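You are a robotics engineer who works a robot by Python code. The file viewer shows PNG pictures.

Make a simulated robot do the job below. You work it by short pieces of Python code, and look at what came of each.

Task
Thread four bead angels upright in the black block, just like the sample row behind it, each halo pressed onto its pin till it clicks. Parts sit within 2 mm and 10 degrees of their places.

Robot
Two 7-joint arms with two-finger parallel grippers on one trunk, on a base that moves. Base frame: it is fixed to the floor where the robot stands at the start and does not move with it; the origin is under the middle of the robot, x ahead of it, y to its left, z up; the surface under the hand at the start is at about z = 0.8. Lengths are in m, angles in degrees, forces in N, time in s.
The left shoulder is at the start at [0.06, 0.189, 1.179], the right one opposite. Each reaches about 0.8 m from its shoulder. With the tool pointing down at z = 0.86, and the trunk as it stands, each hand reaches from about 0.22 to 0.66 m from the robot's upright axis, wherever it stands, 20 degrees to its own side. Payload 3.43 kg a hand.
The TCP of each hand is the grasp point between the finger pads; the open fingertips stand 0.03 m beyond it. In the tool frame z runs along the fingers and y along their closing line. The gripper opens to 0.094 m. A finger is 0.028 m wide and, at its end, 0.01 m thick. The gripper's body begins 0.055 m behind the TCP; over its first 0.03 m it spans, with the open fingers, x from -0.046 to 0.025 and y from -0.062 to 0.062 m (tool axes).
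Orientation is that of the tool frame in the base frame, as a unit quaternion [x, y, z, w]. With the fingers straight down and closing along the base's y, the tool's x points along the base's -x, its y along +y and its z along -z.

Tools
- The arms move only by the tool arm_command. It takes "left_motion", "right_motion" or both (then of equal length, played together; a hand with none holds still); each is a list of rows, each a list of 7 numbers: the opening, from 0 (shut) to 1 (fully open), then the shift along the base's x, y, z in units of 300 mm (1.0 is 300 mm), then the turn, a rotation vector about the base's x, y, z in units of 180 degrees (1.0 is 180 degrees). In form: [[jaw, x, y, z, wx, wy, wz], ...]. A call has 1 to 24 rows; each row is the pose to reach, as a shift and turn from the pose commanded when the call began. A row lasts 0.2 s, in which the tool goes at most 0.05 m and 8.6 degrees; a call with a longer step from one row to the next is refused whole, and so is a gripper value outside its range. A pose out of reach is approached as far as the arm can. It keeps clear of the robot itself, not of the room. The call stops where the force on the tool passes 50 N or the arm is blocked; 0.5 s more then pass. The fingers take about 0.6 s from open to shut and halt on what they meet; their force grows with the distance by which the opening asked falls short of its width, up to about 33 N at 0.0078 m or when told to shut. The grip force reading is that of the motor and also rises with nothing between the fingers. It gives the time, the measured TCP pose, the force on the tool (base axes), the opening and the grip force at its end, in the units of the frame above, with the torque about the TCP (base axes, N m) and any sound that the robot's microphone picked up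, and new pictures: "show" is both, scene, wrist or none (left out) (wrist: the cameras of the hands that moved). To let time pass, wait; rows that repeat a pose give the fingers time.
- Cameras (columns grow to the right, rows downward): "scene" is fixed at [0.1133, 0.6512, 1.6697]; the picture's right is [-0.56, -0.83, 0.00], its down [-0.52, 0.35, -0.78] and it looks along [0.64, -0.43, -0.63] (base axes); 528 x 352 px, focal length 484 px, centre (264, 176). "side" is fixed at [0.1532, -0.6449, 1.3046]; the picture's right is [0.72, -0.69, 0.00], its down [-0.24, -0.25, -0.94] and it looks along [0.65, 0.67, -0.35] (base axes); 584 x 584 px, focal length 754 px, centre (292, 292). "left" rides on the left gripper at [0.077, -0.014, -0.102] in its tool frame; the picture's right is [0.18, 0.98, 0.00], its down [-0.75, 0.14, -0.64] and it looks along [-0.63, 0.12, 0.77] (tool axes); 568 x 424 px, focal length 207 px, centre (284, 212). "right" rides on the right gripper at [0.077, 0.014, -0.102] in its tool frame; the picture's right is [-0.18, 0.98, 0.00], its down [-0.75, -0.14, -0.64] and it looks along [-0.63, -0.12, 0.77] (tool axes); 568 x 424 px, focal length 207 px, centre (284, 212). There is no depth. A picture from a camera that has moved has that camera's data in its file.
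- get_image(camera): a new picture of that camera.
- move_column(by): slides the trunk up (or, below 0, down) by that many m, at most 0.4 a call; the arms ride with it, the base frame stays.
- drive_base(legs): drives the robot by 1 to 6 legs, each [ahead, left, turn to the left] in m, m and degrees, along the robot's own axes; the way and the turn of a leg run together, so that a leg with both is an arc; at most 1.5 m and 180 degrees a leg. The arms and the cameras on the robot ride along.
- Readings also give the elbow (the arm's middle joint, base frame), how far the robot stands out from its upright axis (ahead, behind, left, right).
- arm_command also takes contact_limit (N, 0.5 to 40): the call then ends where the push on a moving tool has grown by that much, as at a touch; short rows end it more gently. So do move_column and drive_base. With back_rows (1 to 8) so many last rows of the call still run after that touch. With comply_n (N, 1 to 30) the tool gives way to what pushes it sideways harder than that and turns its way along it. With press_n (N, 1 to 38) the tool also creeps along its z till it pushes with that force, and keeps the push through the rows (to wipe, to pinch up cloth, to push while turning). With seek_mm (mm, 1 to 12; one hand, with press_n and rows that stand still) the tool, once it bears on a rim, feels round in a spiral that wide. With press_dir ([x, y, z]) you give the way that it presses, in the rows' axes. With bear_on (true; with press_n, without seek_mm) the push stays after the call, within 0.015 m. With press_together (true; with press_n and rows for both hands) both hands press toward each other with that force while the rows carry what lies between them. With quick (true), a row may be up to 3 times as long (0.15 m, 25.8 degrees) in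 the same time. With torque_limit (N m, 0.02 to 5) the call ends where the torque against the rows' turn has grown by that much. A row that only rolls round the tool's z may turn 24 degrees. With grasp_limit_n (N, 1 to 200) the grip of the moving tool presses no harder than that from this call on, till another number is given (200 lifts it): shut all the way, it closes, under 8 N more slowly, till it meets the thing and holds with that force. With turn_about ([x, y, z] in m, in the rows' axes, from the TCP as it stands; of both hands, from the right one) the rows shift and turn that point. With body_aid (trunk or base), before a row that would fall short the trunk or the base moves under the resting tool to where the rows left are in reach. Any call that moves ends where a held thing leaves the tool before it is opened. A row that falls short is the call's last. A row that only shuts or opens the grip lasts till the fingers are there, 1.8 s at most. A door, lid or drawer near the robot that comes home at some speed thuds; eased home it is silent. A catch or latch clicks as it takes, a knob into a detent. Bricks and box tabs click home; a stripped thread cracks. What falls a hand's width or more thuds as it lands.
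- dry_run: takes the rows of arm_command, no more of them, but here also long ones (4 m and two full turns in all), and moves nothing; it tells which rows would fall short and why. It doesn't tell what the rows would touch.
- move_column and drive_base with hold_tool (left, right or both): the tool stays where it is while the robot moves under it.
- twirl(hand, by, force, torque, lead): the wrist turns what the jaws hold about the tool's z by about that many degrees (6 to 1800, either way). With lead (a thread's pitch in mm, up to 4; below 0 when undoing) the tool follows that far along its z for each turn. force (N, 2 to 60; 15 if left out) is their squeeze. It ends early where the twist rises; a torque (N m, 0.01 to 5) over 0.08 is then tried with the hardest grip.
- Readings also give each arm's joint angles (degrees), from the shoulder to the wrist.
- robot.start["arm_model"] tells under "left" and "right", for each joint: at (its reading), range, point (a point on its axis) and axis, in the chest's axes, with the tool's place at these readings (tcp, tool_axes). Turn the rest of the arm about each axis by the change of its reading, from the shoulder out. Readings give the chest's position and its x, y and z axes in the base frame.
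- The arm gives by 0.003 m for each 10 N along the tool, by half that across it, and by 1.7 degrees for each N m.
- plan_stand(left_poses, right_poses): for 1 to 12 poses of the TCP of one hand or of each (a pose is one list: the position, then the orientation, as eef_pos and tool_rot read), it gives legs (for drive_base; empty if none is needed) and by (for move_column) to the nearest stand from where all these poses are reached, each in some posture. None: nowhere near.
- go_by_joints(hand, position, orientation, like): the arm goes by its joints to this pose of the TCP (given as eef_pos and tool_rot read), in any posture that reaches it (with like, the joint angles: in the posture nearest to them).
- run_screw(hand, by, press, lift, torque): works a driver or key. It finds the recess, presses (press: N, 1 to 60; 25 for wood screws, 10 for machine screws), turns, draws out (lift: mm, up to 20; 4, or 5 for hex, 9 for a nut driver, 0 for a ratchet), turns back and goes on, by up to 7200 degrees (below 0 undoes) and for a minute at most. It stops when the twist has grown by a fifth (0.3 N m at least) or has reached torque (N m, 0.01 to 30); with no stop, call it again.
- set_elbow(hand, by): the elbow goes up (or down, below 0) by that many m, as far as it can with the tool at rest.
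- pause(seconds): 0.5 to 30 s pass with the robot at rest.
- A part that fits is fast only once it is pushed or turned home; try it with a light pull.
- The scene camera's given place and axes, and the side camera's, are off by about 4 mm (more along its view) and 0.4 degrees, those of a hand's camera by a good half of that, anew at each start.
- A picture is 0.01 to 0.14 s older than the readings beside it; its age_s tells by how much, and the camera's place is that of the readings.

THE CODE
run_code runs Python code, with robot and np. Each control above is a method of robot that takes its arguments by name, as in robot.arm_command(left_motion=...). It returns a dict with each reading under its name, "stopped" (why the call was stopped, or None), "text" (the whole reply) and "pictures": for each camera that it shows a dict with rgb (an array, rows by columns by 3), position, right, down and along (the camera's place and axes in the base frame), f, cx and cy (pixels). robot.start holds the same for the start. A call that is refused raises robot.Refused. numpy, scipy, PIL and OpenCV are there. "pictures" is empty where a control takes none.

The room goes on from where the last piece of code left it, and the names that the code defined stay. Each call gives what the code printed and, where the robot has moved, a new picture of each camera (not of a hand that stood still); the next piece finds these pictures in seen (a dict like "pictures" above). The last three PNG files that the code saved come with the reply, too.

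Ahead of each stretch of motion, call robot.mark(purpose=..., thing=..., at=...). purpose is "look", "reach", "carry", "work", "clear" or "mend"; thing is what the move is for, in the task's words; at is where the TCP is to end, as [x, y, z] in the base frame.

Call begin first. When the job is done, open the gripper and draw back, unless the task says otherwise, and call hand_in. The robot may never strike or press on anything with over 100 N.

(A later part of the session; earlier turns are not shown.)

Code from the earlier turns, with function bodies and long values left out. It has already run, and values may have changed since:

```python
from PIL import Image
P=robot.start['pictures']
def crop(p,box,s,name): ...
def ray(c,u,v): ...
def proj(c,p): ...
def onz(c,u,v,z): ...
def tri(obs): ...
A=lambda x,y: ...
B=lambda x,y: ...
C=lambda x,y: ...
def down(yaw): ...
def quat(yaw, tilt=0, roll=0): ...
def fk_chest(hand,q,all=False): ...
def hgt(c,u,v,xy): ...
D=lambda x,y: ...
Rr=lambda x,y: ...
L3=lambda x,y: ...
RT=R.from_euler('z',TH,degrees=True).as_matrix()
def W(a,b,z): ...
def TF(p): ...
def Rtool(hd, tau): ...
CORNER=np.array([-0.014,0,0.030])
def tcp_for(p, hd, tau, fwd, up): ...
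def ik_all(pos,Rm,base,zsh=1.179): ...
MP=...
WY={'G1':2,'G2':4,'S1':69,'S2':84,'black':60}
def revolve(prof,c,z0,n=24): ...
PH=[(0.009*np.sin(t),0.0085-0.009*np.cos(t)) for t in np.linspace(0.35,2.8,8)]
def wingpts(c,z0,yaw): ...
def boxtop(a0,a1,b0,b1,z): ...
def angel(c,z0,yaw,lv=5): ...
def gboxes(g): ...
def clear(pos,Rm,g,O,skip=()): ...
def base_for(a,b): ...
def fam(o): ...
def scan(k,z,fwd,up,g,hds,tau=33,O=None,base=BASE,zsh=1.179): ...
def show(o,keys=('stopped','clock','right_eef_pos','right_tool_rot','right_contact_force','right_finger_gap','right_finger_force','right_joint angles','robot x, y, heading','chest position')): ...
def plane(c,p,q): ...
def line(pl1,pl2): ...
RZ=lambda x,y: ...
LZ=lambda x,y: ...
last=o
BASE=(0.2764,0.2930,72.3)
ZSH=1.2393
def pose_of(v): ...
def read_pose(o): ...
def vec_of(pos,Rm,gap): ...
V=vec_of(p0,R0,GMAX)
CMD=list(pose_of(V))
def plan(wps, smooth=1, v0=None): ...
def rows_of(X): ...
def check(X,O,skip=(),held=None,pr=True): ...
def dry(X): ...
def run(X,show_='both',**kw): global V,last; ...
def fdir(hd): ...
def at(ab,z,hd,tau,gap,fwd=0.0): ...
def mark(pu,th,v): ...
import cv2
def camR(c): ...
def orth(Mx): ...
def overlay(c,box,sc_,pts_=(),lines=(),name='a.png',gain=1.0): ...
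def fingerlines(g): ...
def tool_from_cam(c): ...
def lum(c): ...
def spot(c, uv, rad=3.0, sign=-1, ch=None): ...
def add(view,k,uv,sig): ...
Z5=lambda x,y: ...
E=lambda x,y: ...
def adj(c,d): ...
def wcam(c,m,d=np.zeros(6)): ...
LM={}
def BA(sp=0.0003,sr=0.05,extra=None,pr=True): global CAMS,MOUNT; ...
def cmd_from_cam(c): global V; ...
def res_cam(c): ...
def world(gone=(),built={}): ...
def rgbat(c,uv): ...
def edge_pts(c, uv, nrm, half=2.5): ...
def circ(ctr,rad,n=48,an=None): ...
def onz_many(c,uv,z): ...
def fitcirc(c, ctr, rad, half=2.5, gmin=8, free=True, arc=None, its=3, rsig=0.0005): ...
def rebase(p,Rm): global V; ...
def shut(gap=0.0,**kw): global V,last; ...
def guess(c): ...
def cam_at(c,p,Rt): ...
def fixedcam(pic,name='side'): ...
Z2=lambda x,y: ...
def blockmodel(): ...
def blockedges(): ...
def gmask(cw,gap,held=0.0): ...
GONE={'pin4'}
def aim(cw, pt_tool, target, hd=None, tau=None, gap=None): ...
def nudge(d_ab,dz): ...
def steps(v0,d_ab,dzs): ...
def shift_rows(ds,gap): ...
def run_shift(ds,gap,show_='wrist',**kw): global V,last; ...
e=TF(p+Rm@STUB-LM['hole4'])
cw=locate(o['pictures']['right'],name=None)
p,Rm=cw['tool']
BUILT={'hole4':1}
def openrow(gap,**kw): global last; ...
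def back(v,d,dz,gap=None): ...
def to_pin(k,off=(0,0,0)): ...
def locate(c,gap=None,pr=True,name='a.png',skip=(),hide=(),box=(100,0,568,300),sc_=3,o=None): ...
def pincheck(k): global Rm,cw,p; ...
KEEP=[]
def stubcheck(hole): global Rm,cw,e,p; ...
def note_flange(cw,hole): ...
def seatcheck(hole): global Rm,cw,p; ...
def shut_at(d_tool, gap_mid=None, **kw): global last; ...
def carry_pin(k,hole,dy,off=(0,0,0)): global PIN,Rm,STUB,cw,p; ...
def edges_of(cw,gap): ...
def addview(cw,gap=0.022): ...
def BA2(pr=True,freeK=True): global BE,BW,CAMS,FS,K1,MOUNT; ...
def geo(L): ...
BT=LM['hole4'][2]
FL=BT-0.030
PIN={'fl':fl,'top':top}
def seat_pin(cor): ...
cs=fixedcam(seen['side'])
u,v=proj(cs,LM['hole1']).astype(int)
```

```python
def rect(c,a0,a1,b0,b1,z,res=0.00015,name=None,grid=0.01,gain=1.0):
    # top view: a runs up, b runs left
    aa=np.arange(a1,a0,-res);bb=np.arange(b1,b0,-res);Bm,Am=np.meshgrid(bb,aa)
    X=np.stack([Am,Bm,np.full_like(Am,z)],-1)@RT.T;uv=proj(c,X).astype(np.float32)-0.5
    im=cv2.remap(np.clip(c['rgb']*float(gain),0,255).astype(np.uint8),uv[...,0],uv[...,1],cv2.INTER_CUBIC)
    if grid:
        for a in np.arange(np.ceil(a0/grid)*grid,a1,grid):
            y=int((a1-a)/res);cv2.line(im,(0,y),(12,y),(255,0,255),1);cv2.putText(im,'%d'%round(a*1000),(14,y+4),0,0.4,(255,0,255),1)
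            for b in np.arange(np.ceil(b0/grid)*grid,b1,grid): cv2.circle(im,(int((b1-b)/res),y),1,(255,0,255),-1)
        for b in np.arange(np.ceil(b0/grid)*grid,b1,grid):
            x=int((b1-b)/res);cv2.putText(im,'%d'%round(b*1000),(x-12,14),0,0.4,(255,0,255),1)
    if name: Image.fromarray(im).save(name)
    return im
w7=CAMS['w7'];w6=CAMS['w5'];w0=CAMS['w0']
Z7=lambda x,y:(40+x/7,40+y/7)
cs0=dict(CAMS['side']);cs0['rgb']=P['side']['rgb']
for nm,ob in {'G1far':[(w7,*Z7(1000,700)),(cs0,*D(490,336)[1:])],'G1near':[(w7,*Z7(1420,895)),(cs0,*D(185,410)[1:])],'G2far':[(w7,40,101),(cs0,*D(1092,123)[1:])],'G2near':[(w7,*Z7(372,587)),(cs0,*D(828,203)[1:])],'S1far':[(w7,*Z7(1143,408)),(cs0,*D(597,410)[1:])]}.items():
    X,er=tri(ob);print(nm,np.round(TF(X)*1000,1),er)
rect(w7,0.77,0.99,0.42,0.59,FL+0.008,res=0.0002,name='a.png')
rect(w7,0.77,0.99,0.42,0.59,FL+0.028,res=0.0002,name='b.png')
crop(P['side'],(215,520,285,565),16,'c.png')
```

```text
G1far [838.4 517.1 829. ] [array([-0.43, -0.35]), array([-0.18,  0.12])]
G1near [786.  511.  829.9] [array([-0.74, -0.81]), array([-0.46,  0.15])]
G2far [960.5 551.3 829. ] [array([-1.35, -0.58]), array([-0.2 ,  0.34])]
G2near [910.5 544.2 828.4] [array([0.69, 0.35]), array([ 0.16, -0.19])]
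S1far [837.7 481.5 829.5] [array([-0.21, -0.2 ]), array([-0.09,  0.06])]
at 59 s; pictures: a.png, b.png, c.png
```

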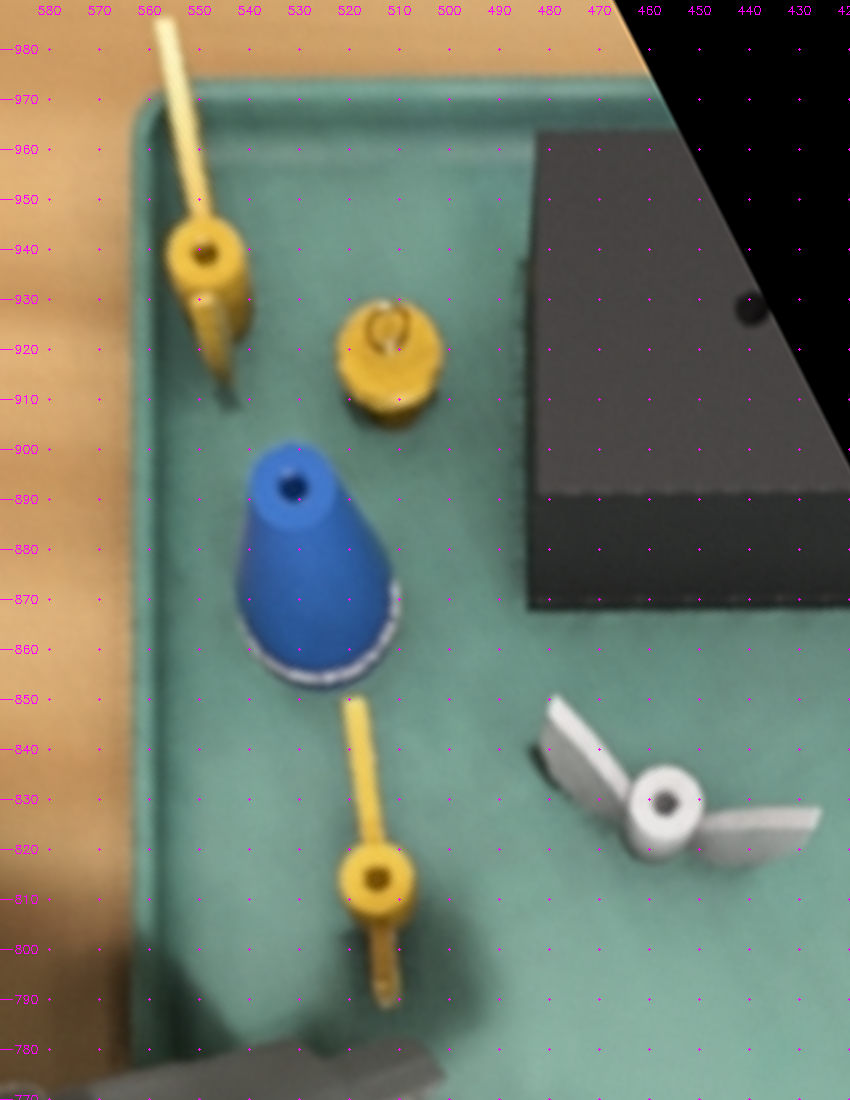

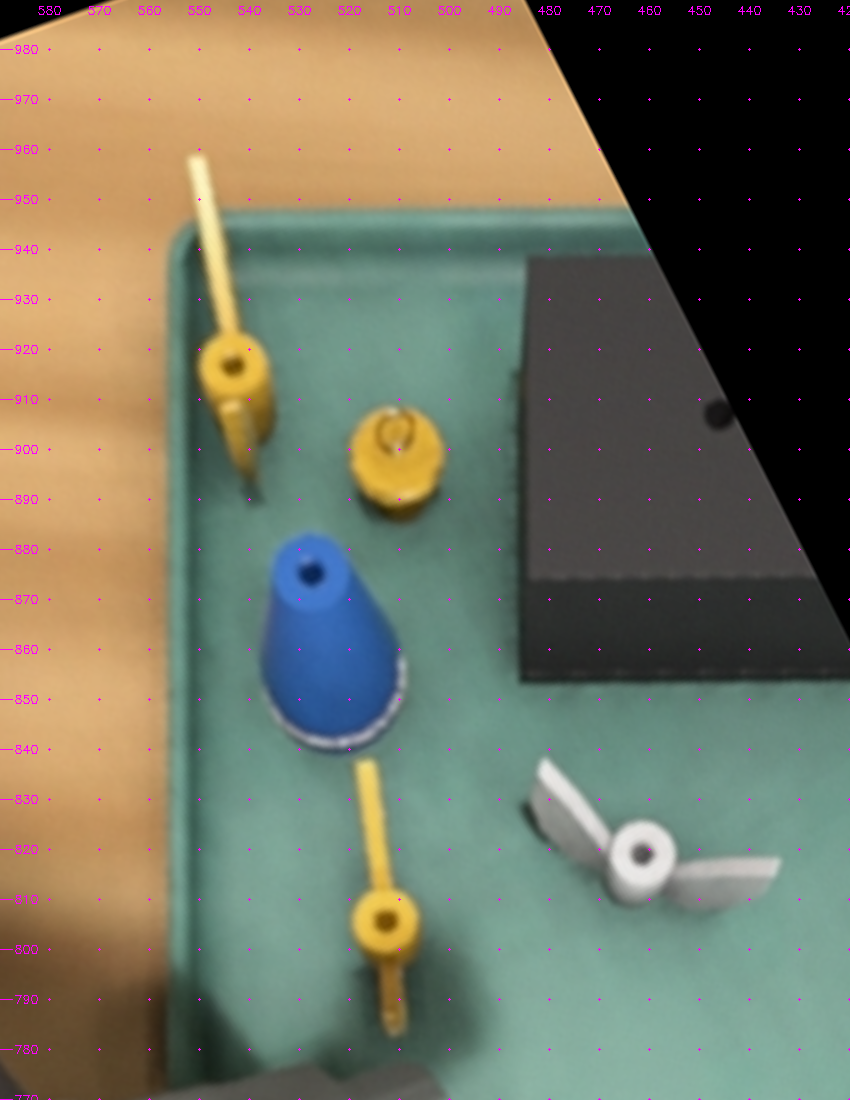

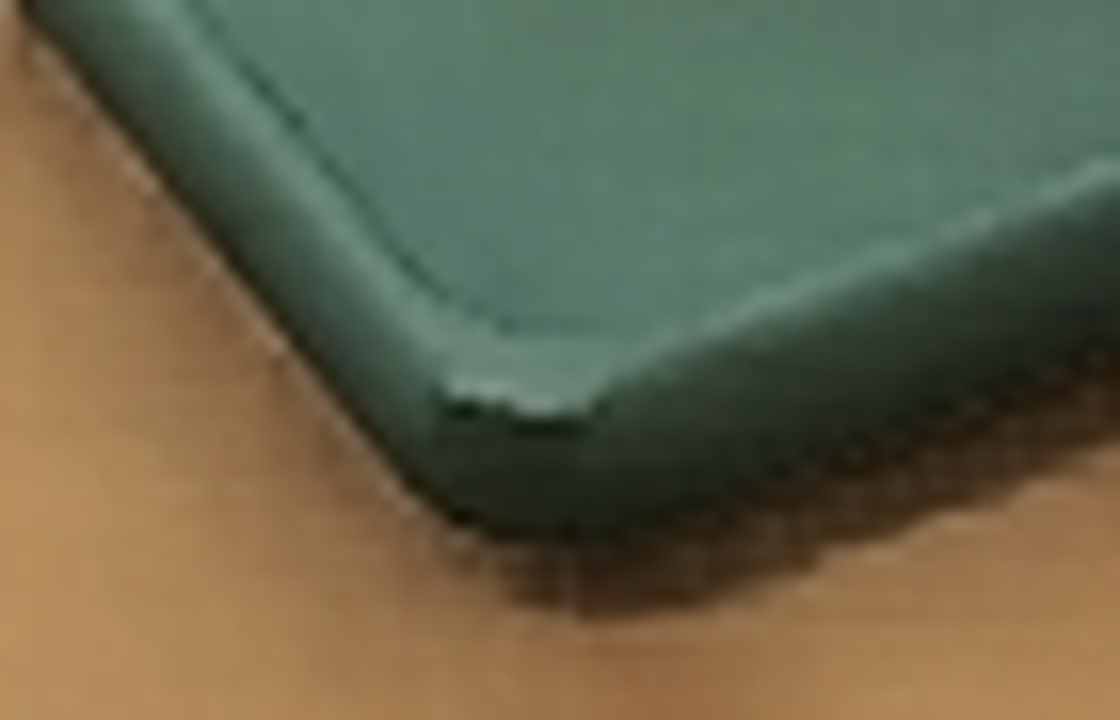

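```python
WY.update(G1=6.6,G2=8.0,S1=66.3,black=55)
PEGS=[np.array([0.8214,b]) for b in (0.114,0.254,0.324,0.394)]+[np.array([0.7411,b]) for b in (0.104,0.179,0.329,0.404)]+[np.array(x) for x in ((0.744,0.052),(0.695,0.052),(0.646,0.051),(0.611,0.079))]
PB=[(0.016,0),(0.016,0.006),(0.013,0.015),(0.0075,0.032)];PHA=[(0.006,0),(0.006,0.009),(0.0105,0.009),(0.0105,0.012),(0.004,0.012),(0.003,0.020)];PP=[(0.008,0),(0.008,0.0036),(0.0015,0.0036),(0.0015,0.074)]
def wingpts(c,z0,yaw):
    d=fdir(yaw);nn=fdir(yaw+90);o=[revolve([(0.0075,0),(0.0075,0.012),(0.002,0.012)],c,z0)]
    for sg in(1,-1):
        for x in np.linspace(0.0075,0.027,10):
            t=(x-0.0075)/0.0195
            for h in np.linspace(0.020*t**2.5,0.012+0.016*t**0.8,6):
                for w in(-0.002,0.002): o.append([[*(c+sg*x*d+w*nn),z0+h]])
    return np.vstack(o)
def world(gone=(),built={}):
    O={}
    for k,c in MP.items():
        if k in gone: continue
        if k in('white','red','green','blue','purple'):O[k]=revolve(PB,c,FL)
        elif k.startswith('head'):O[k]=revolve(PH,c,FL)
        elif k.startswith('halo'):O[k]=revolve(PHA,c,FL)
        elif k in WY:O[k]=wingpts(c,FL,WY[k])
        elif k.startswith('samp'):O[k]=angel(c,BT,0)
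    for k,lv in built.items(): O['A'+k]=angel(MP[k],BT,90.6,lv)
    O['block']=boxtop(0.8722,0.9387,0.2053,0.485,BT);O['sblock']=boxtop(0.620,0.900,-0.021,0.043,BT);O['rack']=boxtop(0.578,0.763,0.495,0.522,0.8175)
    O['blockside']=np.vstack([boxtop(0.8722,0.9387,0.484,0.485,z) for z in np.arange(FL,BT,0.003)]+[boxtop(0.8722,0.873,0.2053,0.485,z) for z in np.arange(FL,BT,0.003)])
    O['pegs']=np.vstack([revolve([(0.0016,0),(0.0016,0.008)],c,FL,6) for c in PEGS])
    O['rim']=np.vstack([boxtop(*r_,z) for r_ in ((0.555,0.975,0.559,0.5635),(0.555,0.975,-0.055,-0.0505),(0.555,0.56,-0.05,0.56),(0.970,0.975,-0.05,0.56)) for z in (FL+0.004,FL+0.0085)])
    wall=boxtop(0,0.3,-0.15,0.7,0)[::7];O['wall']=np.stack([1.005+0.044*wall[:,1],wall[:,1],0.8+wall[:,0]],1)
    return {k:v@RT.T for k,v in O.items()}
def gboxes(g):
    B=[((-0.046,-0.062,-0.115),(0.025,0.062,-0.055)),((-0.045,-0.045,-0.26),(0.045,0.045,-0.115)),((0.025,-0.008,-0.14),(0.105,0.036,-0.095))]
    for sg in(1,-1):
        for x,i_,t,z0,z1 in((0.014,0,0.010,0.002,0.030),(0.0175,0.002,0.015,-0.055,0.003)):
            y=sorted([sg*(g/2-i_),sg*(g/2+t)]);B.append(((-x,y[0],z0),(x,y[1],z1)))
    return np.array(B)
BUILT['hole1']=1
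w8=CAMS['w8'];overlay(w8,(360,30,568,260),5,pts_=[proj(w8,W(*c_,FL+0.007)) for c_ in PEGS],name='a.png')
O=world(GONE,BUILT)
def scan2(k,z,fwd,g,hds,tau=33,O=None,skip=()):
    print(k,'gap',g)
    for hd in hds:
        v=at(MP[k],z,hd,tau,g,fwd);pos,Rm_=pose_of(v);o_,d=ik_all(pos,Rm_,BASE,ZSH);o2=fam(o_)
        c=min((clear(pos+[0,0,dz],Rm_,g,O,(k,)+tuple(skip)) for dz in (0,0.005,0.01,0.02,0.04)),key=lambda x:x[0])
        print('   %d: ik %d/%d d=%.3f clr %.1f %s'%(hd,len(o2),len(o_)//2,d,c[0]*1000,c[1]),np.round(o2[len(o2)//2]) if len(o2) else '')
scan2('blue',FL+0.003,0.001,0.040,range(-65,6,7),O=O)
for k in ('red','white','green'): scan2(k,FL+0.003,0.001,0.042,range(-95,-20,10),O=O)
for k in ('hole1','hole2','hole4'): scan2(k,BT+0.007,0.001,0.042,range(-60,-10,10),O=O,skip=('A'+k,'block','blockside'))
```

```text
blue gap 0.04
   -65: ik 4/10 d=0.540 clr 2.8 G1 [ 55.  79.  19.  48. -47.  48. -49.]
   -58: ik 9/11 d=0.527 clr 0.6 G1 [ 55.  70.  40.  34. -49.  46. -54.]
   -51: ik 12/12 d=0.514 clr -1.4 G1 [ 55.  66.  46.  34. -54.  42. -56.]
   -44: ik 14/14 d=0.502 clr -2.6 G1 [ 55.  63.  46.  41. -61.  37. -54.]
   -37: ik 13/13 d=0.490 clr -2.1 G1 [ 56.  59.  55.  36. -66.  33. -57.]
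   -30: ik 13/13 d=0.478 clr 0.7 G1 [ 57.  56.  58.  38. -73.  29. -56.]
   -23: ik 16/16 d=0.468 clr 2.5 rim [ 58.  55.  56.  45. -87.  25. -48.]
   -16: ik 15/15 d=0.459 clr 1.9 rim [ 60.  52.  62.  42. -95.  21. -48.]
   -9: ik 16/16 d=0.452 clr 1.7 rim [  61.   51.   62.   45. -111.   18.  -40.]
   -2: ik 15/15 d=0.446 clr 1.9 rim [  63.   48.   66.   43. -124.   15.  -35.]
   5: ik 14/16 d=0.442 clr 1.5 rim [  65.   47.   69.   42. -141.   13.  -25.]
red gap 0.042
   -95: ik 9/14 d=0.494 clr 11.9 headL1 [ 72.  66.  34.  56. -46.  46. -32.]
   -85: ik 13/15 d=0.477 clr 10.5 headL1 [ 71.  58.  50.  48. -52.  43. -36.]
   -75: ik 15/15 d=0.459 clr 10.9 headL1 [ 71.  51.  63.  42. -58.  40. -39.]
   -65: ik 16/16 d=0.441 clr 10.2 pegs [ 71.  48.  65.  47. -70.  35. -36.]
   -55: ik 15/15 d=0.425 clr 6.9 pegs [ 72.  46.  66.  53. -86.  30. -30.]
   -45: ik 14/14 d=0.410 clr 3.7 pegs [  73.   47.   60.   63. -108.   29.  -18.]
   -35: ik 15/15 d=0.397 clr 0.5 pegs [  76.   47.   58.   69. -128.   29.   -9.]
   -25: ik 14/14 d=0.386 clr -1.5 pegs [  79.   45.   60.   71. -145.   30.   -4.]
white gap 0.042
   -95: ik 14/14 d=0.422 clr 2.3 headL1 [ 66.  47.  62.  57. -50.  41. -20.]
   -85: ik 16/16 d=0.406 clr 2.5 headL1 [ 64.  48.  57.  67. -63.  36. -13.]
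   -75: ik 15/15 d=0.389 clr 1.3 headL1 [ 64.  46.  58.  72. -78.  34.  -7.]
   -65: ik 14/14 d=0.373 clr -0.6 pegs [ 64.  45.  58.  76. -94.  33.  -0.]
   -55: ik 14/14 d=0.357 clr -3.3 pegs [  64.   45.   59.   80. -110.   34.    7.]
   -45: ik 13/13 d=0.343 clr -2.3 pegs [  66.   41.   65.   80. -123.   36.    9.]
   -35: ik 11/11 d=0.330 clr -0.7 pegs [  68.   39.   69.   80. -137.   38.   10.]
   -25: ik 10/10 d=0.320 clr 1.4 pegs [  72.   37.   72.   81. -149.   41.    9.]
green gap 0.042
   -95: ik 14/14 d=0.406 clr 4.6 pegs [ 98.  45.  63.  62. -82.  33. -18.]
   -85: ik 15/15 d=0.390 clr 7.0 pegs [  99.   47.   58.   72. -103.   32.   -7.]
   -75: ik 15/15 d=0.375 clr 6.0 black [ 100.   46.   57.   77. -120.   33.    0.]
   -65: ik 14/14 d=0.362 clr 2.8 black [ 103.   43.   61.   77. -135.   34.    3.]
   -55: ik 14/14 d=0.352 clr -1.0 black [ 106.   45.   58.   83. -150.   38.    5.]
   -45: ik 4/13 d=0.345 clr -2.1 black [ 110.   31.   83.   64. -159.   31.   -1.]
   -35: ik 0/13 d=0.341 clr -0.7 black 
   -25: ik 0/13 d=0.342 clr 2.6 black 
hole1 gap 0.042
   -60: ik 11/12 d=0.513 clr 34.2 Ahole2 [ 65.  61.  46.  34. -51.  44. -61.]
   -50: ik 12/12 d=0.495 clr 30.6 Ahole2 [ 66.  56.  50.  39. -59.  36. -62.]
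   -40: ik 13/13 d=0.478 clr 28.3 Ahole2 [ 67.  51.  57.  39. -67.  30. -63.]
   -30: ik 15/15 d=0.463 clr 28.4 Ahole2 [ 69.  47.  62.  40. -77.  24. -63.]
   -20: ik 15/15 d=0.452 clr 28.9 Ahole2 [ 71.  45.  65.  42. -91.  18. -60.]
hole2 gap 0.042
   -60: ik 13/13 d=0.497 clr -3.6 Ahole1 [ 73.  56.  54.  34. -56.  39. -63.]
   -50: ik 13/13 d=0.480 clr 0.0 Ahole1 [ 74.  52.  56.  40. -65.  31. -62.]
   -40: ik 15/15 d=0.464 clr 4.5 Ahole1 [ 76.  48.  62.  40. -75.  25. -62.]
   -30: ik 15/15 d=0.452 clr 9.8 Ahole1 [ 78.  45.  65.  42. -88.  19. -60.]
   -20: ik 16/16 d=0.442 clr 15.6 Ahole1 [  81.   43.   66.   45. -109.   14.  -49.]
hole4 gap 0.042
   -60: ik 14/14 d=0.491 clr -3.6 Ahole3 [ 91.  56.  48.  44. -68.  28. -65.]
   -50: ik 13/13 d=0.477 clr 0.0 Ahole3 [ 92.  51.  58.  39. -74.  23. -69.]
   -40: ik 16/16 d=0.466 clr 4.6 Ahole3 [ 95.  50.  56.  46. -94.  16. -59.]
   -30: ik 16/16 d=0.458 clr 9.8 Ahole3 [  97.   49.   56.   50. -120.   11.  -44.]
   -20: ik 9/15 d=0.455 clr 15.6 Ahole3 [ 100.   43.   76.   27.  -69.    3. -107.]
at 59 s; pictures: a.png
```

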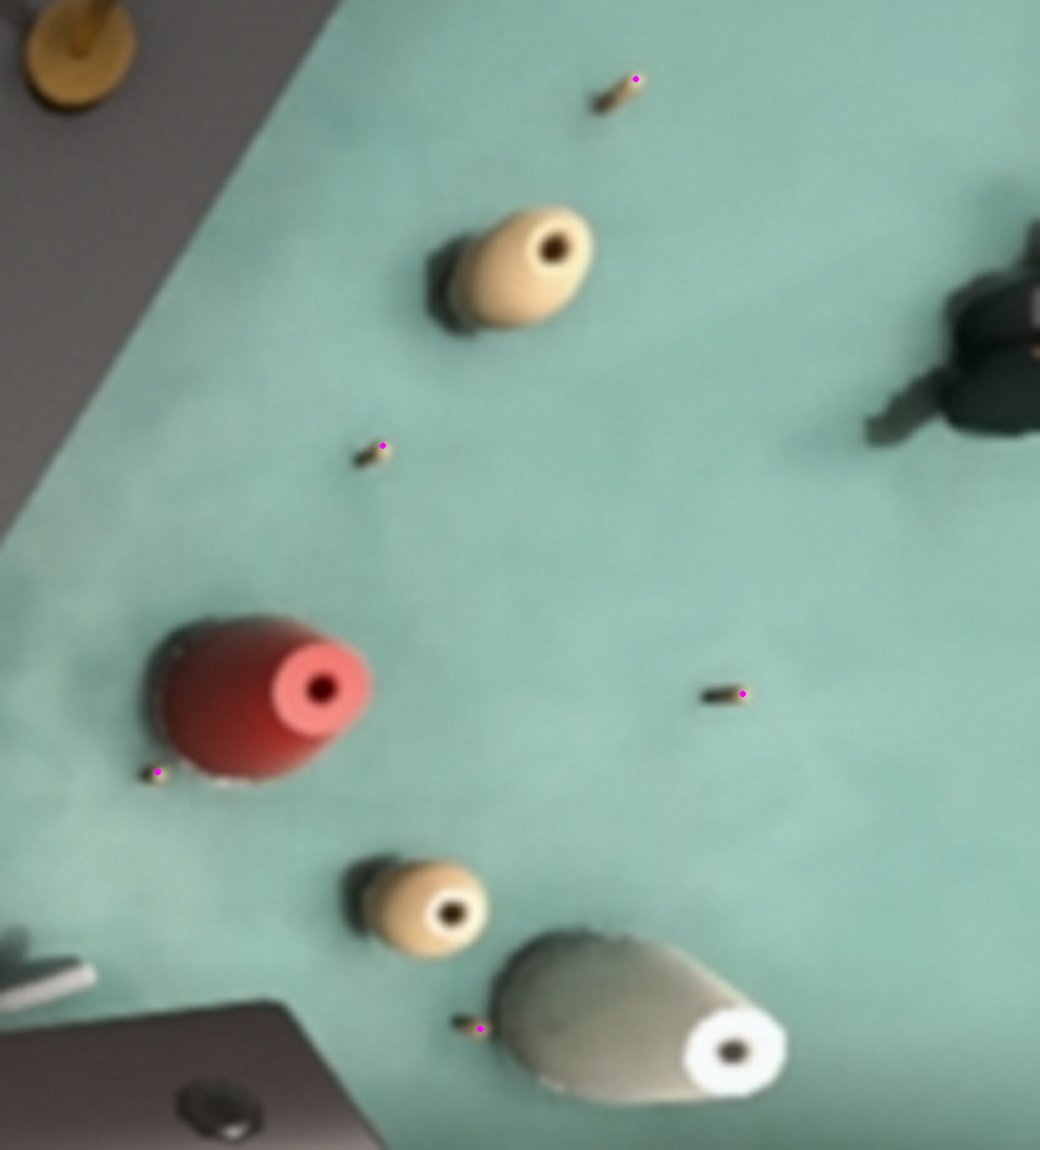

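```python
scan2('white',FL+0.003,0.001,0.041,range(-130,-95,10),O=O)
scan2('blue',FL+0.003,0.001,0.040,range(-65,-20,7),O=O,skip=('G1',))
def go_pick(k,thing,hd,tau,z,fwd,gap,rel,ret=(0.03,0.04),via=None,ztravel=0.858,minclr=0.003,off=(0,0,0),go=True,what='pin',vs=0.02):
    g1=at(MP[k],z,hd,tau,gap,fwd);g1[:3]+=off;w1=g1.copy();w1[2]=max(ztravel,z+0.02)
    v0=V.copy();v0[5]=rel;r1=back(v0,*ret)
    wps=[(r1,0.025)]+([(v_,0.045) for v_ in via] if via else [])+[(w1,0.045),(back(g1,0,0.028) if w1[2]>z+0.035 else w1,0.025),(back(g1,0,0.004),vs),(g1,0.003)]
    X=plan(wps,v0=v0);g0=V[5];V[5]=rel;wv=check(X,world(GONE,BUILT));V[5]=g0
    if not go: dry(X);return
    assert wv[0]>minclr
    mark('clear',what,r1);openrow(rel)
    mark('reach',thing,g1);return run(X,show_='wrist')
go_pick('red','red body',-65,33,FL+0.0038,0.001,0.046,0.022,ret=(0.035,0.025),go=False)
```

```text
white gap 0.041
   -130: ik 6/16 d=0.469 clr 9.0 headL1 [ 72.  70.  18.  78. -28.  45. -12.]
   -120: ik 7/15 d=0.457 clr 6.7 headL1 [ 70.  59.  40.  64. -33.  46. -16.]
   -110: ik 11/17 d=0.444 clr 3.8 headL1 [ 68.  56.  45.  65. -40.  43. -17.]
   -100: ik 15/17 d=0.429 clr 2.5 headL1 [ 66.  50.  57.  59. -46.  41. -19.]
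blue gap 0.04
   -65: ik 4/10 d=0.540 clr 5.3 halo4 [ 55.  79.  19.  48. -47.  48. -49.]
   -58: ik 9/11 d=0.527 clr 7.0 halo4 [ 55.  70.  40.  34. -49.  46. -54.]
   -51: ik 12/12 d=0.514 clr 7.3 G2 [ 55.  66.  46.  34. -54.  42. -56.]
   -44: ik 14/14 d=0.502 clr 5.7 G2 [ 55.  63.  46.  41. -61.  37. -54.]
   -37: ik 13/13 d=0.490 clr 3.5 G2 [ 56.  59.  55.  36. -66.  33. -57.]
   -30: ik 13/13 d=0.478 clr 1.5 G2 [ 57.  56.  58.  38. -73.  29. -56.]
   -23: ik 16/16 d=0.468 clr 2.5 rim [ 58.  55.  56.  45. -87.  25. -48.]
rows 10 clearance -0.8 mm Ahole1 row 2.7
dry: every row is in reach
at 59 s; pictures: scene, side
```

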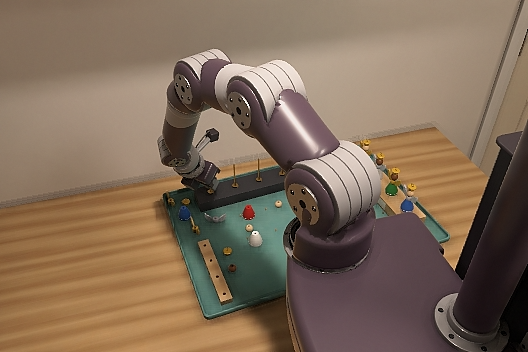

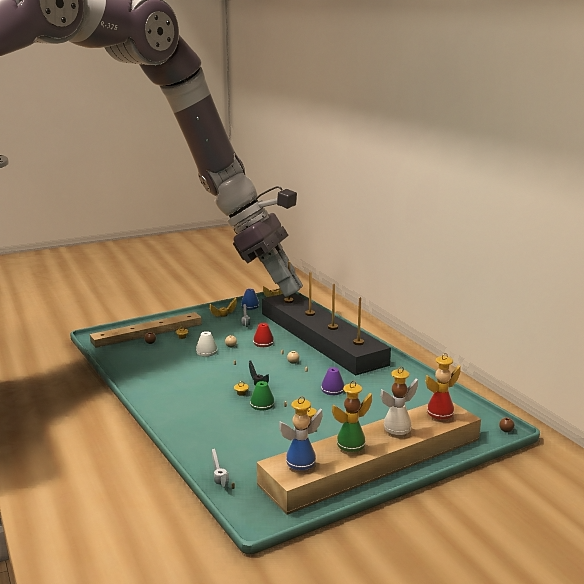

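```python
o=go_pick('red','red body',-65,33,FL+0.0038,0.001,0.046,0.022,ret=(0.05,0.018),via=[np.array([0.832,0.45,0.866,-56,33,0.034])])
```

```text
rows 11 clearance 5.8 mm Ahole1 row 0.0
open: gap 0.0221 [0.3, -0.3, -0.4] None []
t 62.2 V [ 8.145e-01  3.749e-01  8.063e-01 -6.500e+01  3.300e+01  4.600e-02] res [ 0.77 -1.95 -1.01 -0.4   0.14  0.33] F [-0.2, 1.1, 0.5] gap 0.0459 0.1 J [71.2, 56.0, 43.9, 66.9, -80.6, 33.2, -24.9] chest z 1.2394
at 62 s; pictures: scene, right, side
```

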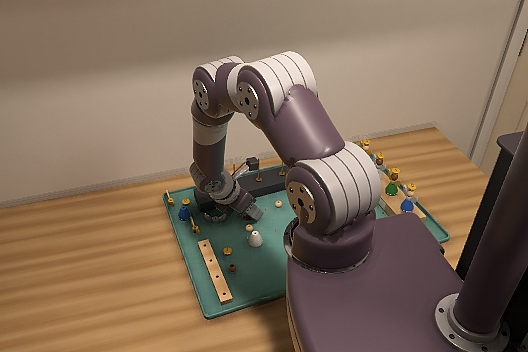

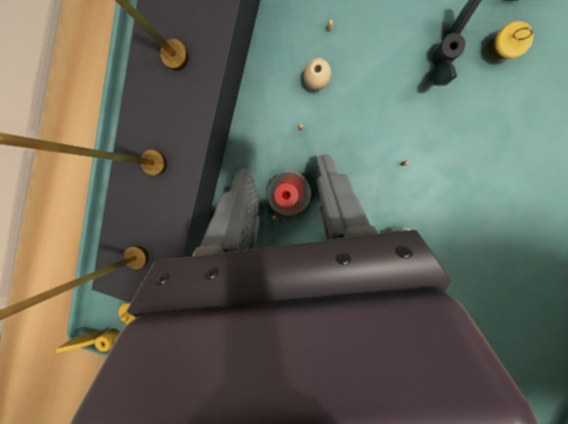

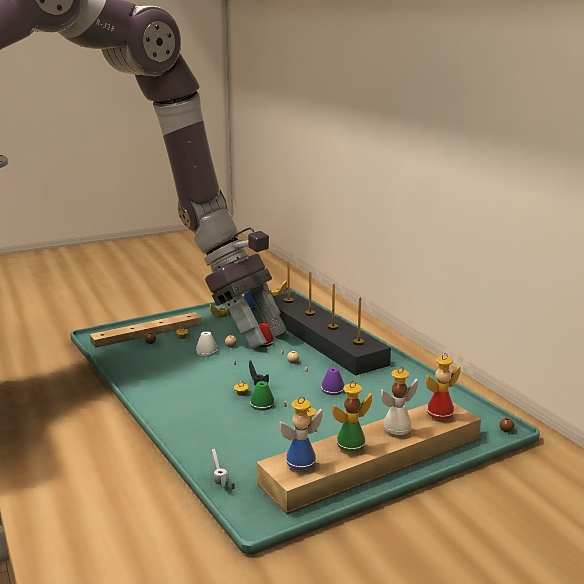

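```python
YC=-0.0003   # the pads' middle, in my tool frame
def fud(pt,p,Rm,hd):
    # world point relative to the fingers' lowest edge: ahead, across (tool y), up
    d=pt-(p+Rm@CORNER);f=W(*fdir(hd),0);return np.array([d@f,(pt-p)@Rm[:,1]-YC,d[2]])
def pickcheck(k,base=None,box=(225,140,345,240),skip=()):
    global cw,p,Rm,tgt
    cw=locate(seen['right'],name=None,skip=(k,)+tuple(skip));p,Rm=cw['tool'];d=(LM[k]-cw['position'])@cw['along']
    if k.startswith('halo'): F=fitcirc(cw,LM[k],0.0102,rsig=0.0002);uv=F['uv']
    else: uv=spot(cw,proj(cw,LM[k]),0.0042*206/d)
    tgt=onz(cw,*uv,LM[k][2]);print(k,'seen - map',np.round(TF(tgt-LM[k])*1000,2),'ahead, across, up',np.round(fud(tgt,p,Rm,V[3])*1000,2),'edge over floor %.1f'%((p+Rm@CORNER)[2]*1000-FL*1000))
    overlay(cw,box,8,pts_=[uv],lines=[proj(cw,L_@Rm.T+p) for L_ in fingerlines(last['right_finger_gap'])],name='a.png',gain=1.3)
pickcheck('red')
```

```text
located: vs readings [0.3 1.1 0.7] [0.15 0.06 0.01] vs cmd [0.34 0.3  0.34] [-0.25  0.25  0.33]
   [('G2', [-0.0, -0.3]), ('headL2', [-0.2, -0.0]), ('black', [0.0, -0.0]), ('halo2', [0.1, 0.0]), ('hole2fl', [0.7, -0.2]), ('hole3fl', [0.7, 0.1])] edges [(47, -0.02), (42, -0.27), (7, 0.23)]
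red seen - map [0.13 0.19 0.  ] ahead, across, up [ 1.01  0.7  27.71] edge over floor 4.1
at 62 s; pictures: a.png
```

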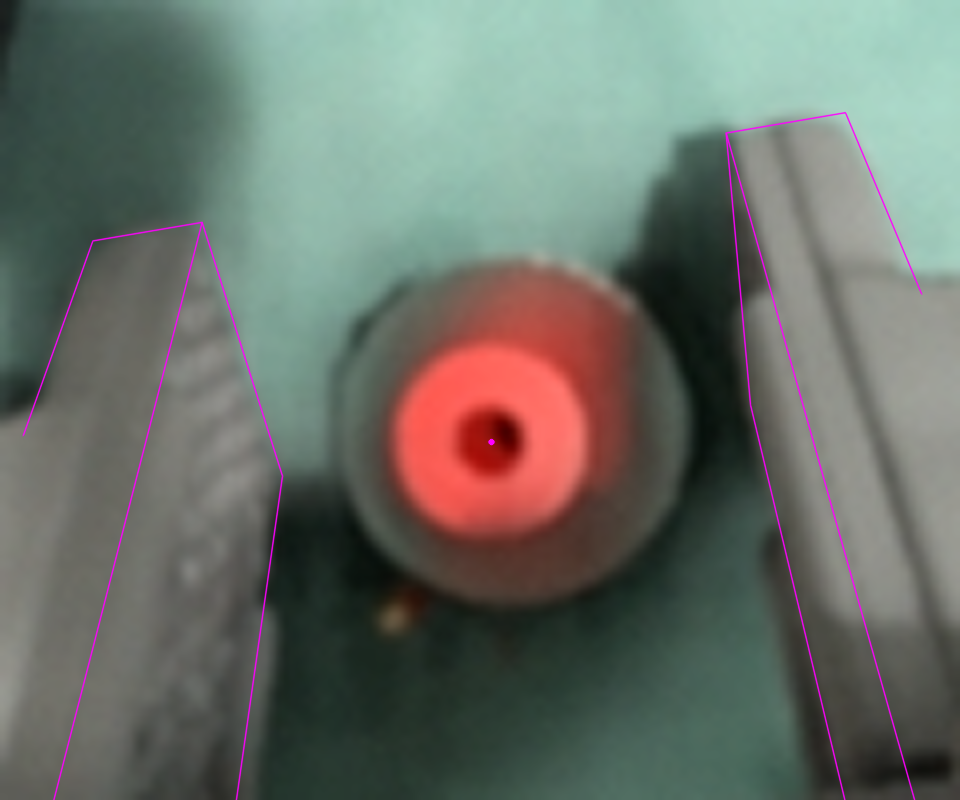

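```python
APEX=0.074
def pinxy(hole): return (LM[hole+'fl'] if hole+'fl' in LM else LM[hole])
def pintip(hole): return np.array([*pinxy(hole)[:2],BT+APEX])
def grip(k,thing,dz,height,fwd_to=None,**kw):
    # centre and shut; then note where the part sits in the hand
    global cw,p,Rm,HELD
    KEEP.append(cw);rebase(p,Rm);q=fud(tgt,p,Rm,V[3]);mark('reach',thing,V)
    d=Rm.T@(np.array([0,0,dz])+(W(*fdir(V[3]),0)*(q[0]-fwd_to) if fwd_to is not None else 0))+np.array([0,q[1],0])
    o=shut_at(d,**kw);GONE.add(k);cw=locate(o['pictures']['right'],name=None,hide=[circ(tgt,0.018,12)@Rm-p@Rm]);p,Rm=cw['tool'];rebase(p,Rm)
    z=LM[k][2];X0=tgt-Rm[:,1]*((tgt-p)@Rm[:,1]-YC)
    if k.startswith('halo'): uv=fitcirc(cw,X0,0.0102,rsig=0.0002)['uv']
    else: uv=spot(cw,proj(cw,X0),0.0042*206/((X0-cw['position'])@cw['along']))
    top=onz(cw,*uv,z);HELD=dict(k=k,thing=thing,top=(top-p)@Rm,bot=(np.array([*top[:2],FL])-p)@Rm,uv=uv,pic=cw,up=Rm[2].copy())
    print('held: top px',np.round(uv,2),'ahead, across, up',np.round(fud(top,p,Rm,V[3])*1000,2),'edge over floor %.1f'%((p+Rm@CORNER)[2]*1000-FL*1000))
def heldpts(v):
    p_,R_=pose_of(v);return p_+R_@HELD['bot']
def carry(hole,hd,over=0.005,via=None,off=(0,0,0),minclr=0.003,go=True,lift=0.035,rad=0.016,tau=None):
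    t1=aim(cw,HELD['bot'],pintip(hole)+[0,0,over],hd,V[4] if tau is None else tau);t1[:3]+=off
    pre=t1.copy();dv=V[:2]-t1[:2];dv/=np.linalg.norm(dv);pre[:2]+=dv*0.045;pre[2]+=0.012
    wps=[(back(V,0,0.006),0.006),(back(V,0,lift),0.03)]+([(v_,0.045) for v_ in via] if via else [])+[(pre,0.045),(back(t1,0,0.005),0.022),(t1,0.0035)]
    X=plan(wps);O=world(GONE,BUILT);wv=check(X,O)
    # the held part against everything
    worst=(1,None)
    Xs=np.stack([np.interp(np.linspace(0,len(X)-1,3*len(X)),np.arange(len(X)),X[:,i]) for i in range(6)],1)
    for v in Xs[9:]:
        b=heldpts(v)
        for k,pts_ in O.items():
            d=np.hypot(np.maximum(np.linalg.norm(pts_[:,:2]-b[:2],axis=1)-rad,0),np.maximum(b[2]-pts_[:,2],0)).min()
            if d<worst[0]:worst=(d,k)
    print('held part clearance %.1f'%(worst[0]*1000),worst[1])
    if not go: dry(X);return
    assert wv[0]>minclr and worst[0]>0.002
    mark('carry',HELD['thing'],t1);return run(X,show_='wrist')
F0=fitcirc(cw,np.array([*tgt[:2],FL+0.005]),0.016,rsig=0.0003);print('base circle',np.round(TF(F0['c']-tgt)*1000,2),F0['r'],F0['n'])
F=fitcirc(cw,LM['hole1']+[0,0,0.0036],0.008,rsig=0.0002);print('hole1 flange',np.round(TF(F['c']-LM['hole1'])*1000,2),F['n'])
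grip('red','red body',-0.0012,0.032)
overlay(cw,(245,150,335,235),10,pts_=[HELD['uv']],name='a.png',gain=1.3)
o=carry('hole1',-40)
```

```text
base circle [  0.61  -0.27 -26.85] 0.017259389682390932 42
hole1 flange [0.27 0.48 3.6 ] 56
shut: gap 0.0299 force 33.1 [0.7, 0.1, 0.1] None
located: vs readings [-0.   0.6  0.7] [0.04 0.07 0.03] vs cmd [0.28 1.07 0.74] [ 0.27 -0.05  0.09]
   [('G2', [0.2, -0.2]), ('headL2', [-0.2, -0.1]), ('black', [0.1, 0.0]), ('halo2', [0.1, 0.1]), ('hole2fl', [0.7, -0.2]), ('hole3fl', [0.7, 0.1])] edges [(46, 0.03), (42, -0.22), (7, 0.17)]
held: top px [284.79 194.63] ahead, across, up [ 1.69 -0.24 28.16] edge over floor 3.7
rows 11 clearance 7.9 mm pegs row 0.0
held part clearance 5.0 Ahole1
t 65.7 V [  0.903    0.4474   0.9152 -40.      32.9005   0.    ] res [ 1.34 -3.95  1.6  -0.06 -0.29 -0.18] F [0.7, -0.2, -0.6] gap 0.0299 32.5 J [67.6, 47.5, 30.4, 74.9, -75.5, 28.5, -53.6] chest z 1.2394
at 66 s; pictures: scene, right, side, a.png
```

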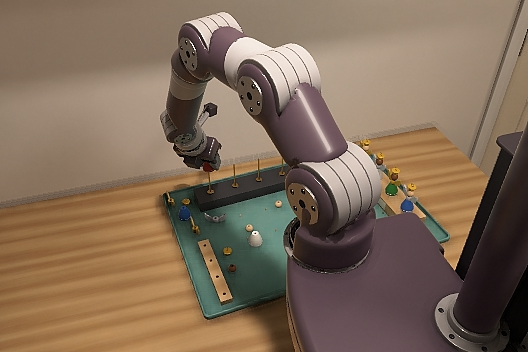

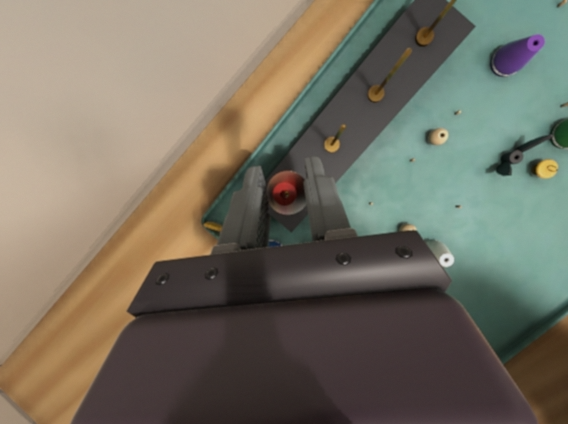

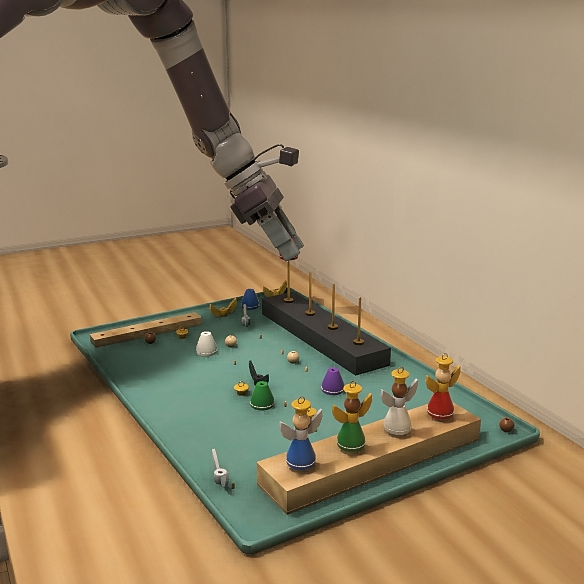

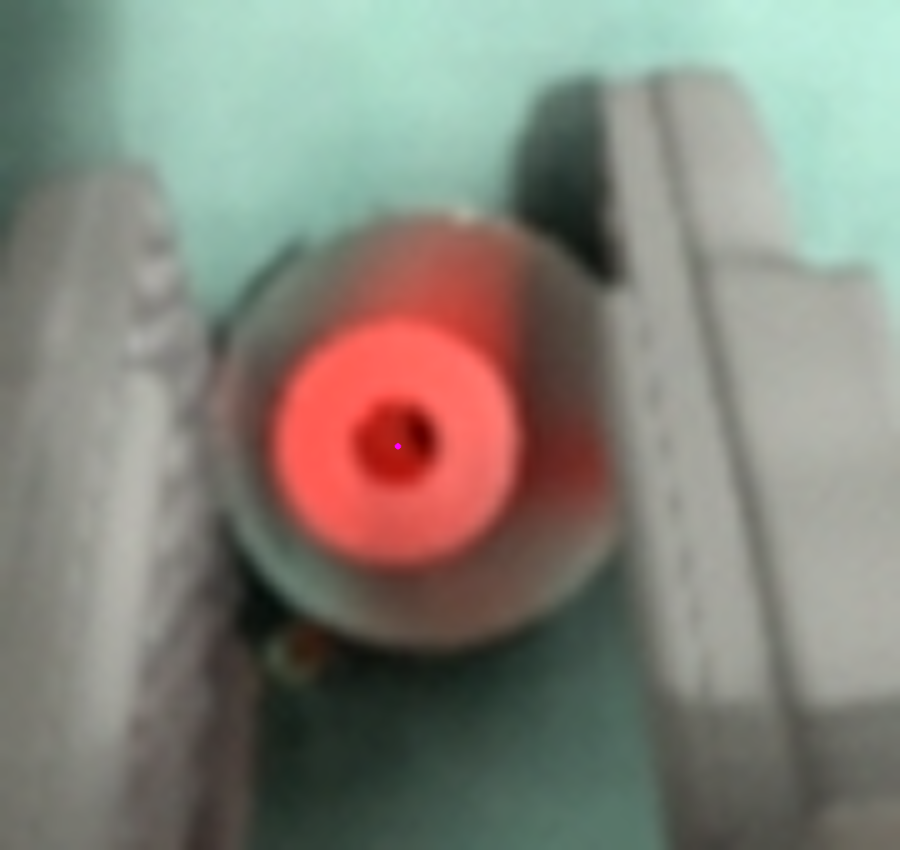

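```python
LM['hole1fl']=LM['hole1']+W(0.0001,0.0002,0.0036)
def bodyfit(cw,top0,bot0):
    Ft=fitcirc(cw,top0,0.0074,half=2.5,rsig=0.0004);hd=V[3]
    Fb=fitcirc(cw,bot0+[0,0,0.005],0.0165,half=2.5,rsig=0.0005,arc=[(hd-55,hd+50),(hd+125,hd+235)],gmin=5)
    return Ft,Fb
def sideview(hole,pts_=(),lines=(),dz=0.074,name='b.png',w=16,h=(24,12),s=22):
    cs=fixedcam(seen['side']);u,v=proj(cs,np.array([*pinxy(hole)[:2],BT+dz])).astype(int)
    overlay(cs,(u-w,v-h[0],u+w,v+h[1]),s,pts_=[proj(cs,x) for x in pts_],lines=[proj(cs,L_) for L_ in lines],name=name,gain=1.3)
def bodycheck(hole):
    global cw,p,Rm,e
    cw=locate(seen['right'],name=None,hide=[HELD['bot']+circ([0,0,0.005],0.02,12)@CMD[1]]);p,Rm=cw['tool']
    top0=p+Rm@HELD['top'];bot0=p+Rm@HELD['bot'];Ft,Fb=bodyfit(cw,top0,bot0)
    bot=Fb['c']+(Fb['c']-Ft['c'])*5/27;tip=pintip(hole)
    print('top moved in hand',np.round(TF(Ft['c']-top0)*1000,2),'r %.2f n %d'%(Ft['r']*1000,Ft['n']),'base - top',np.round(TF(Fb['c']-Ft['c'])*1000,2),'r %.2f n %d'%(Fb['r']*1000,Fb['n']))
    print('top - tip',np.round(TF(Ft['c']-tip)*1000,2),'bottom - tip',np.round(TF(bot-tip)*1000,2),'by grip',np.round(TF(bot0-tip)*1000,2))
    e=TF(bot-tip)
    overlay(cw,(250,155,330,230),11,pts_=[Ft['uv'],Fb['uv']]+list(Ft['e'])+list(Fb['e']),name='a.png',gain=1.3)
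    sideview(hole,[tip],[circ(bot,0.016)])
bodycheck('hole1')
g_=HELD['pic'];pg,Rg=g_['tool'];Ft,Fb=bodyfit(g_,pg+Rg@HELD['top'],pg+Rg@HELD['bot']);print('at the grip: base - top',np.round(TF(Fb['c']-Ft['c'])*1000,2),Fb['r'],Fb['n'],Ft['uv'],Fb['uv'])
```

```text
located: vs readings [-1.6  0.6 -0.9] [0.05 0.04 0.07] vs cmd [-0.78 -1.53  0.18] [ 0.01 -0.2  -0.12]
   [('white', [0.0, -0.1]), ('purple', [-0.0, 0.1]), ('headL2', [0.1, -0.1]), ('black', [0.0, -0.1]), ('halo2', [0.0, -0.0]), ('hole2fl', [0.0, -0.2]), ('hole3fl', [-0.1, 0.1]), ('hole4fl', [-0.1, 0.0])] edges [(55, -0.05), (7, 0.04), (49, 0.05), (3, 0.04)]
top moved in hand [ 0.33 -0.2   0.  ] r 7.49 n 59 base - top [ -0.05   0.31 -26.85] r 16.84 n 31
top - tip [-0.71 -2.01 37.04] bottom - tip [-0.77 -1.64  5.21] by grip [-0.87 -1.73  5.19]
at the grip: base - top [ 1.000e-02  3.600e-01 -2.685e+01] 0.01665077118040177 23 [284.63416462 194.37018825] [287.56818507 193.38716333]
at 66 s; pictures: a.png, b.png
```

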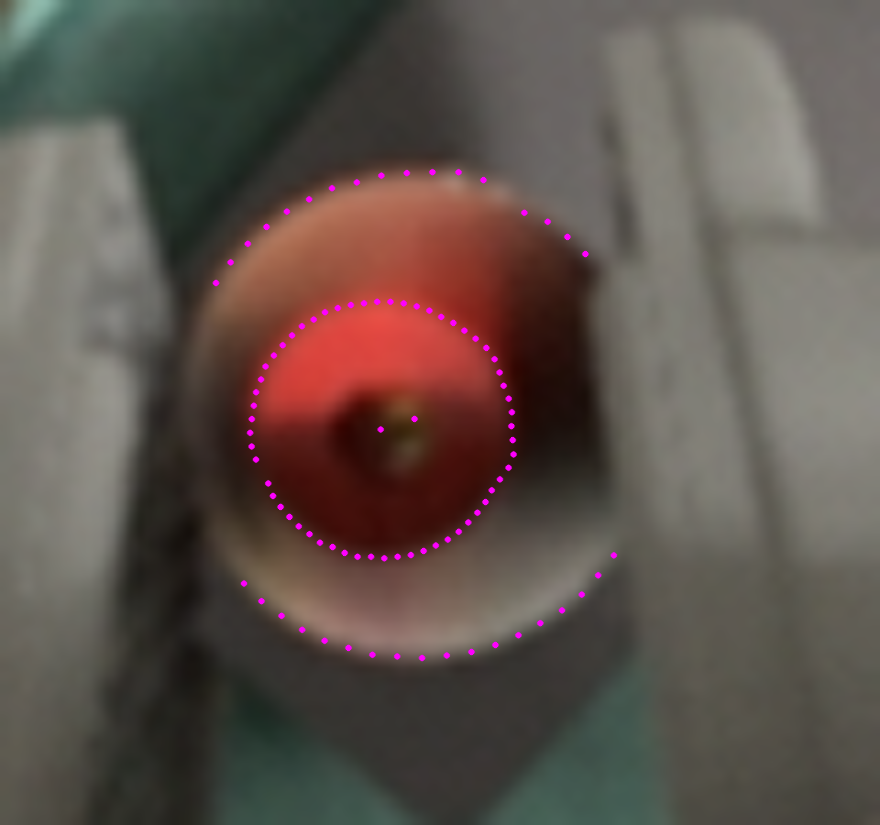

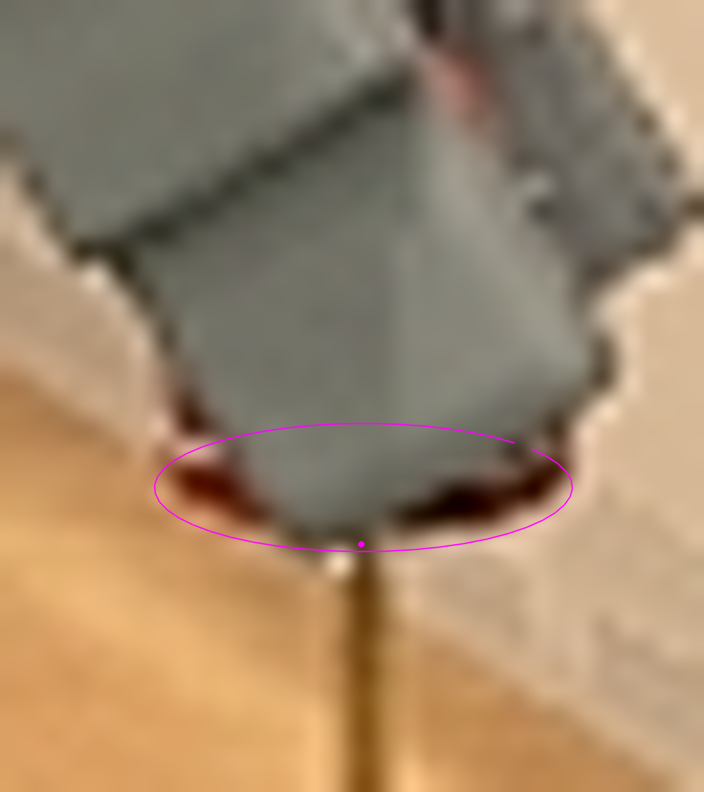

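```python
def thread(cor,seat,left=0.0015,slow=0.008,lim=2.5,fast=0.005):
    # seat: height of the part's seat over the block; e: bottom of the part minus the pin's tip
    rebase(p,Rm);tot=e[2]+APEX-seat-left
    zs=np.r_[0.0,0.001,np.arange(0.0025,min(e[2]+slow,tot),0.002)]
    if tot>zs[-1]+1e-4: zs=np.r_[zs,np.linspace(zs[-1],tot,int(np.ceil((tot-zs[-1])/fast))+1)[1:]]
    print(len(zs),'rows, down %.1f'%(tot*1000));assert len(zs)<=24
    mark('carry',HELD['thing'],nudge(np.array(cor),-tot));return run_shift([[cor[0],cor[1],-z] for z in zs],0.0,contact_limit=lim)
def downcheck(hole,seat,rad=0.02):
    global cw,p,Rm
    cw=locate(last['pictures']['right'],name=None,hide=[HELD['bot']+circ([0,0,0.005],rad,12)@CMD[1]]);p,Rm=cw['tool'];rebase(p,Rm)
    d=TF(p+Rm@HELD['bot']-np.array([*pinxy(hole)[:2],BT+seat]));print('bottom - seat',np.round(d*1000,2));return d
KEEP.append(cw)
o=thread(-e[:2],0.0036);d=downcheck('hole1',0.0036)
```

```text
21 rows, down 74.1
t 70.3 V [  0.903    0.4475   0.8413 -40.116   33.044    0.    ] F [-0.4, -0.7, -0.5] M [-0.01, -0.02, 0.02] gap 0.0299 32.6 J [67.2, 59.6, 32.6, 63.8, -80.9, 28.1, -47.0]
located: vs readings [-1.3  0.1 -1.1] [0.01 0.09 0.07] vs cmd [ 0.19  1.35 -1.33] [-0.14  0.06 -0.05]
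   [('white', [-0.0, 0.1]), ('G2', [0.5, 0.0]), ('headL1', [0.2, 0.1]), ('headL2', [0.0, -0.0]), ('hole2fl', [-0.0, -0.1]), ('hole3fl', [-0.0, 0.1])] edges [(37, 0.03), (42, -0.02)]
bottom - seat [0.09 1.25 0.14]
at 70 s; pictures: scene, right, side
```

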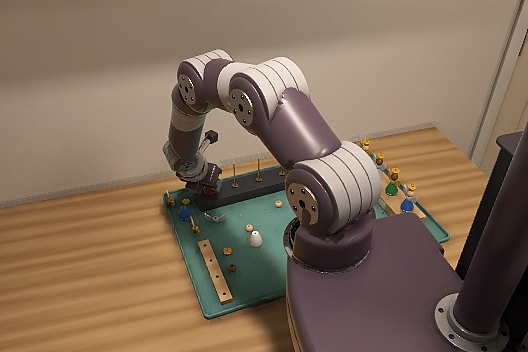

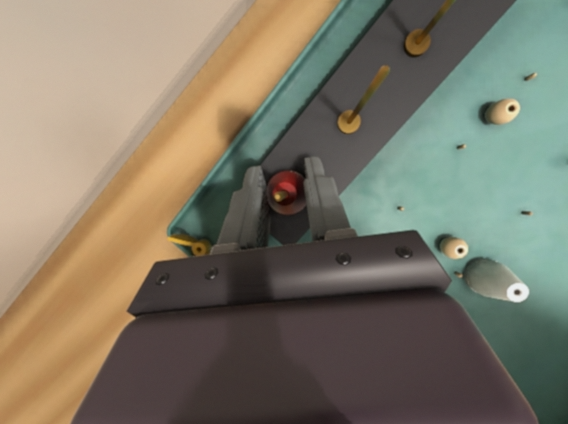

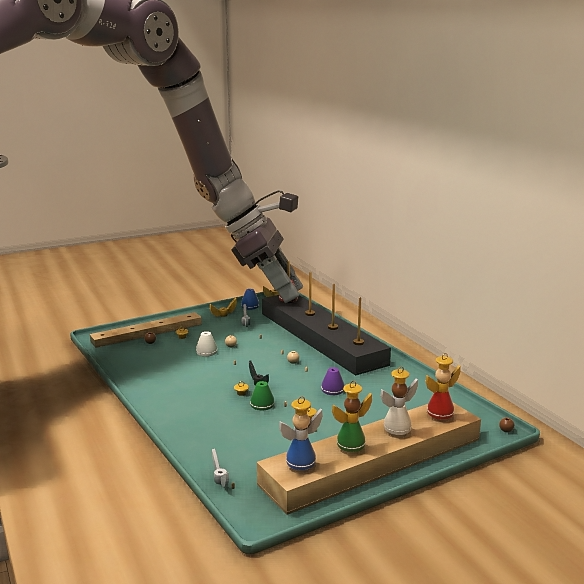

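```python
BUILT['hole1']=2
go_pick('white','white body',-117,33,FL+0.0038,0.001,0.042,0.044,ret=(0.045,0.022),go=False,what='red body')
```

```text
rows 18 clearance 5.0 mm white row 17.3
dry: every row is in reach
at 70 s; pictures: scene, side
```

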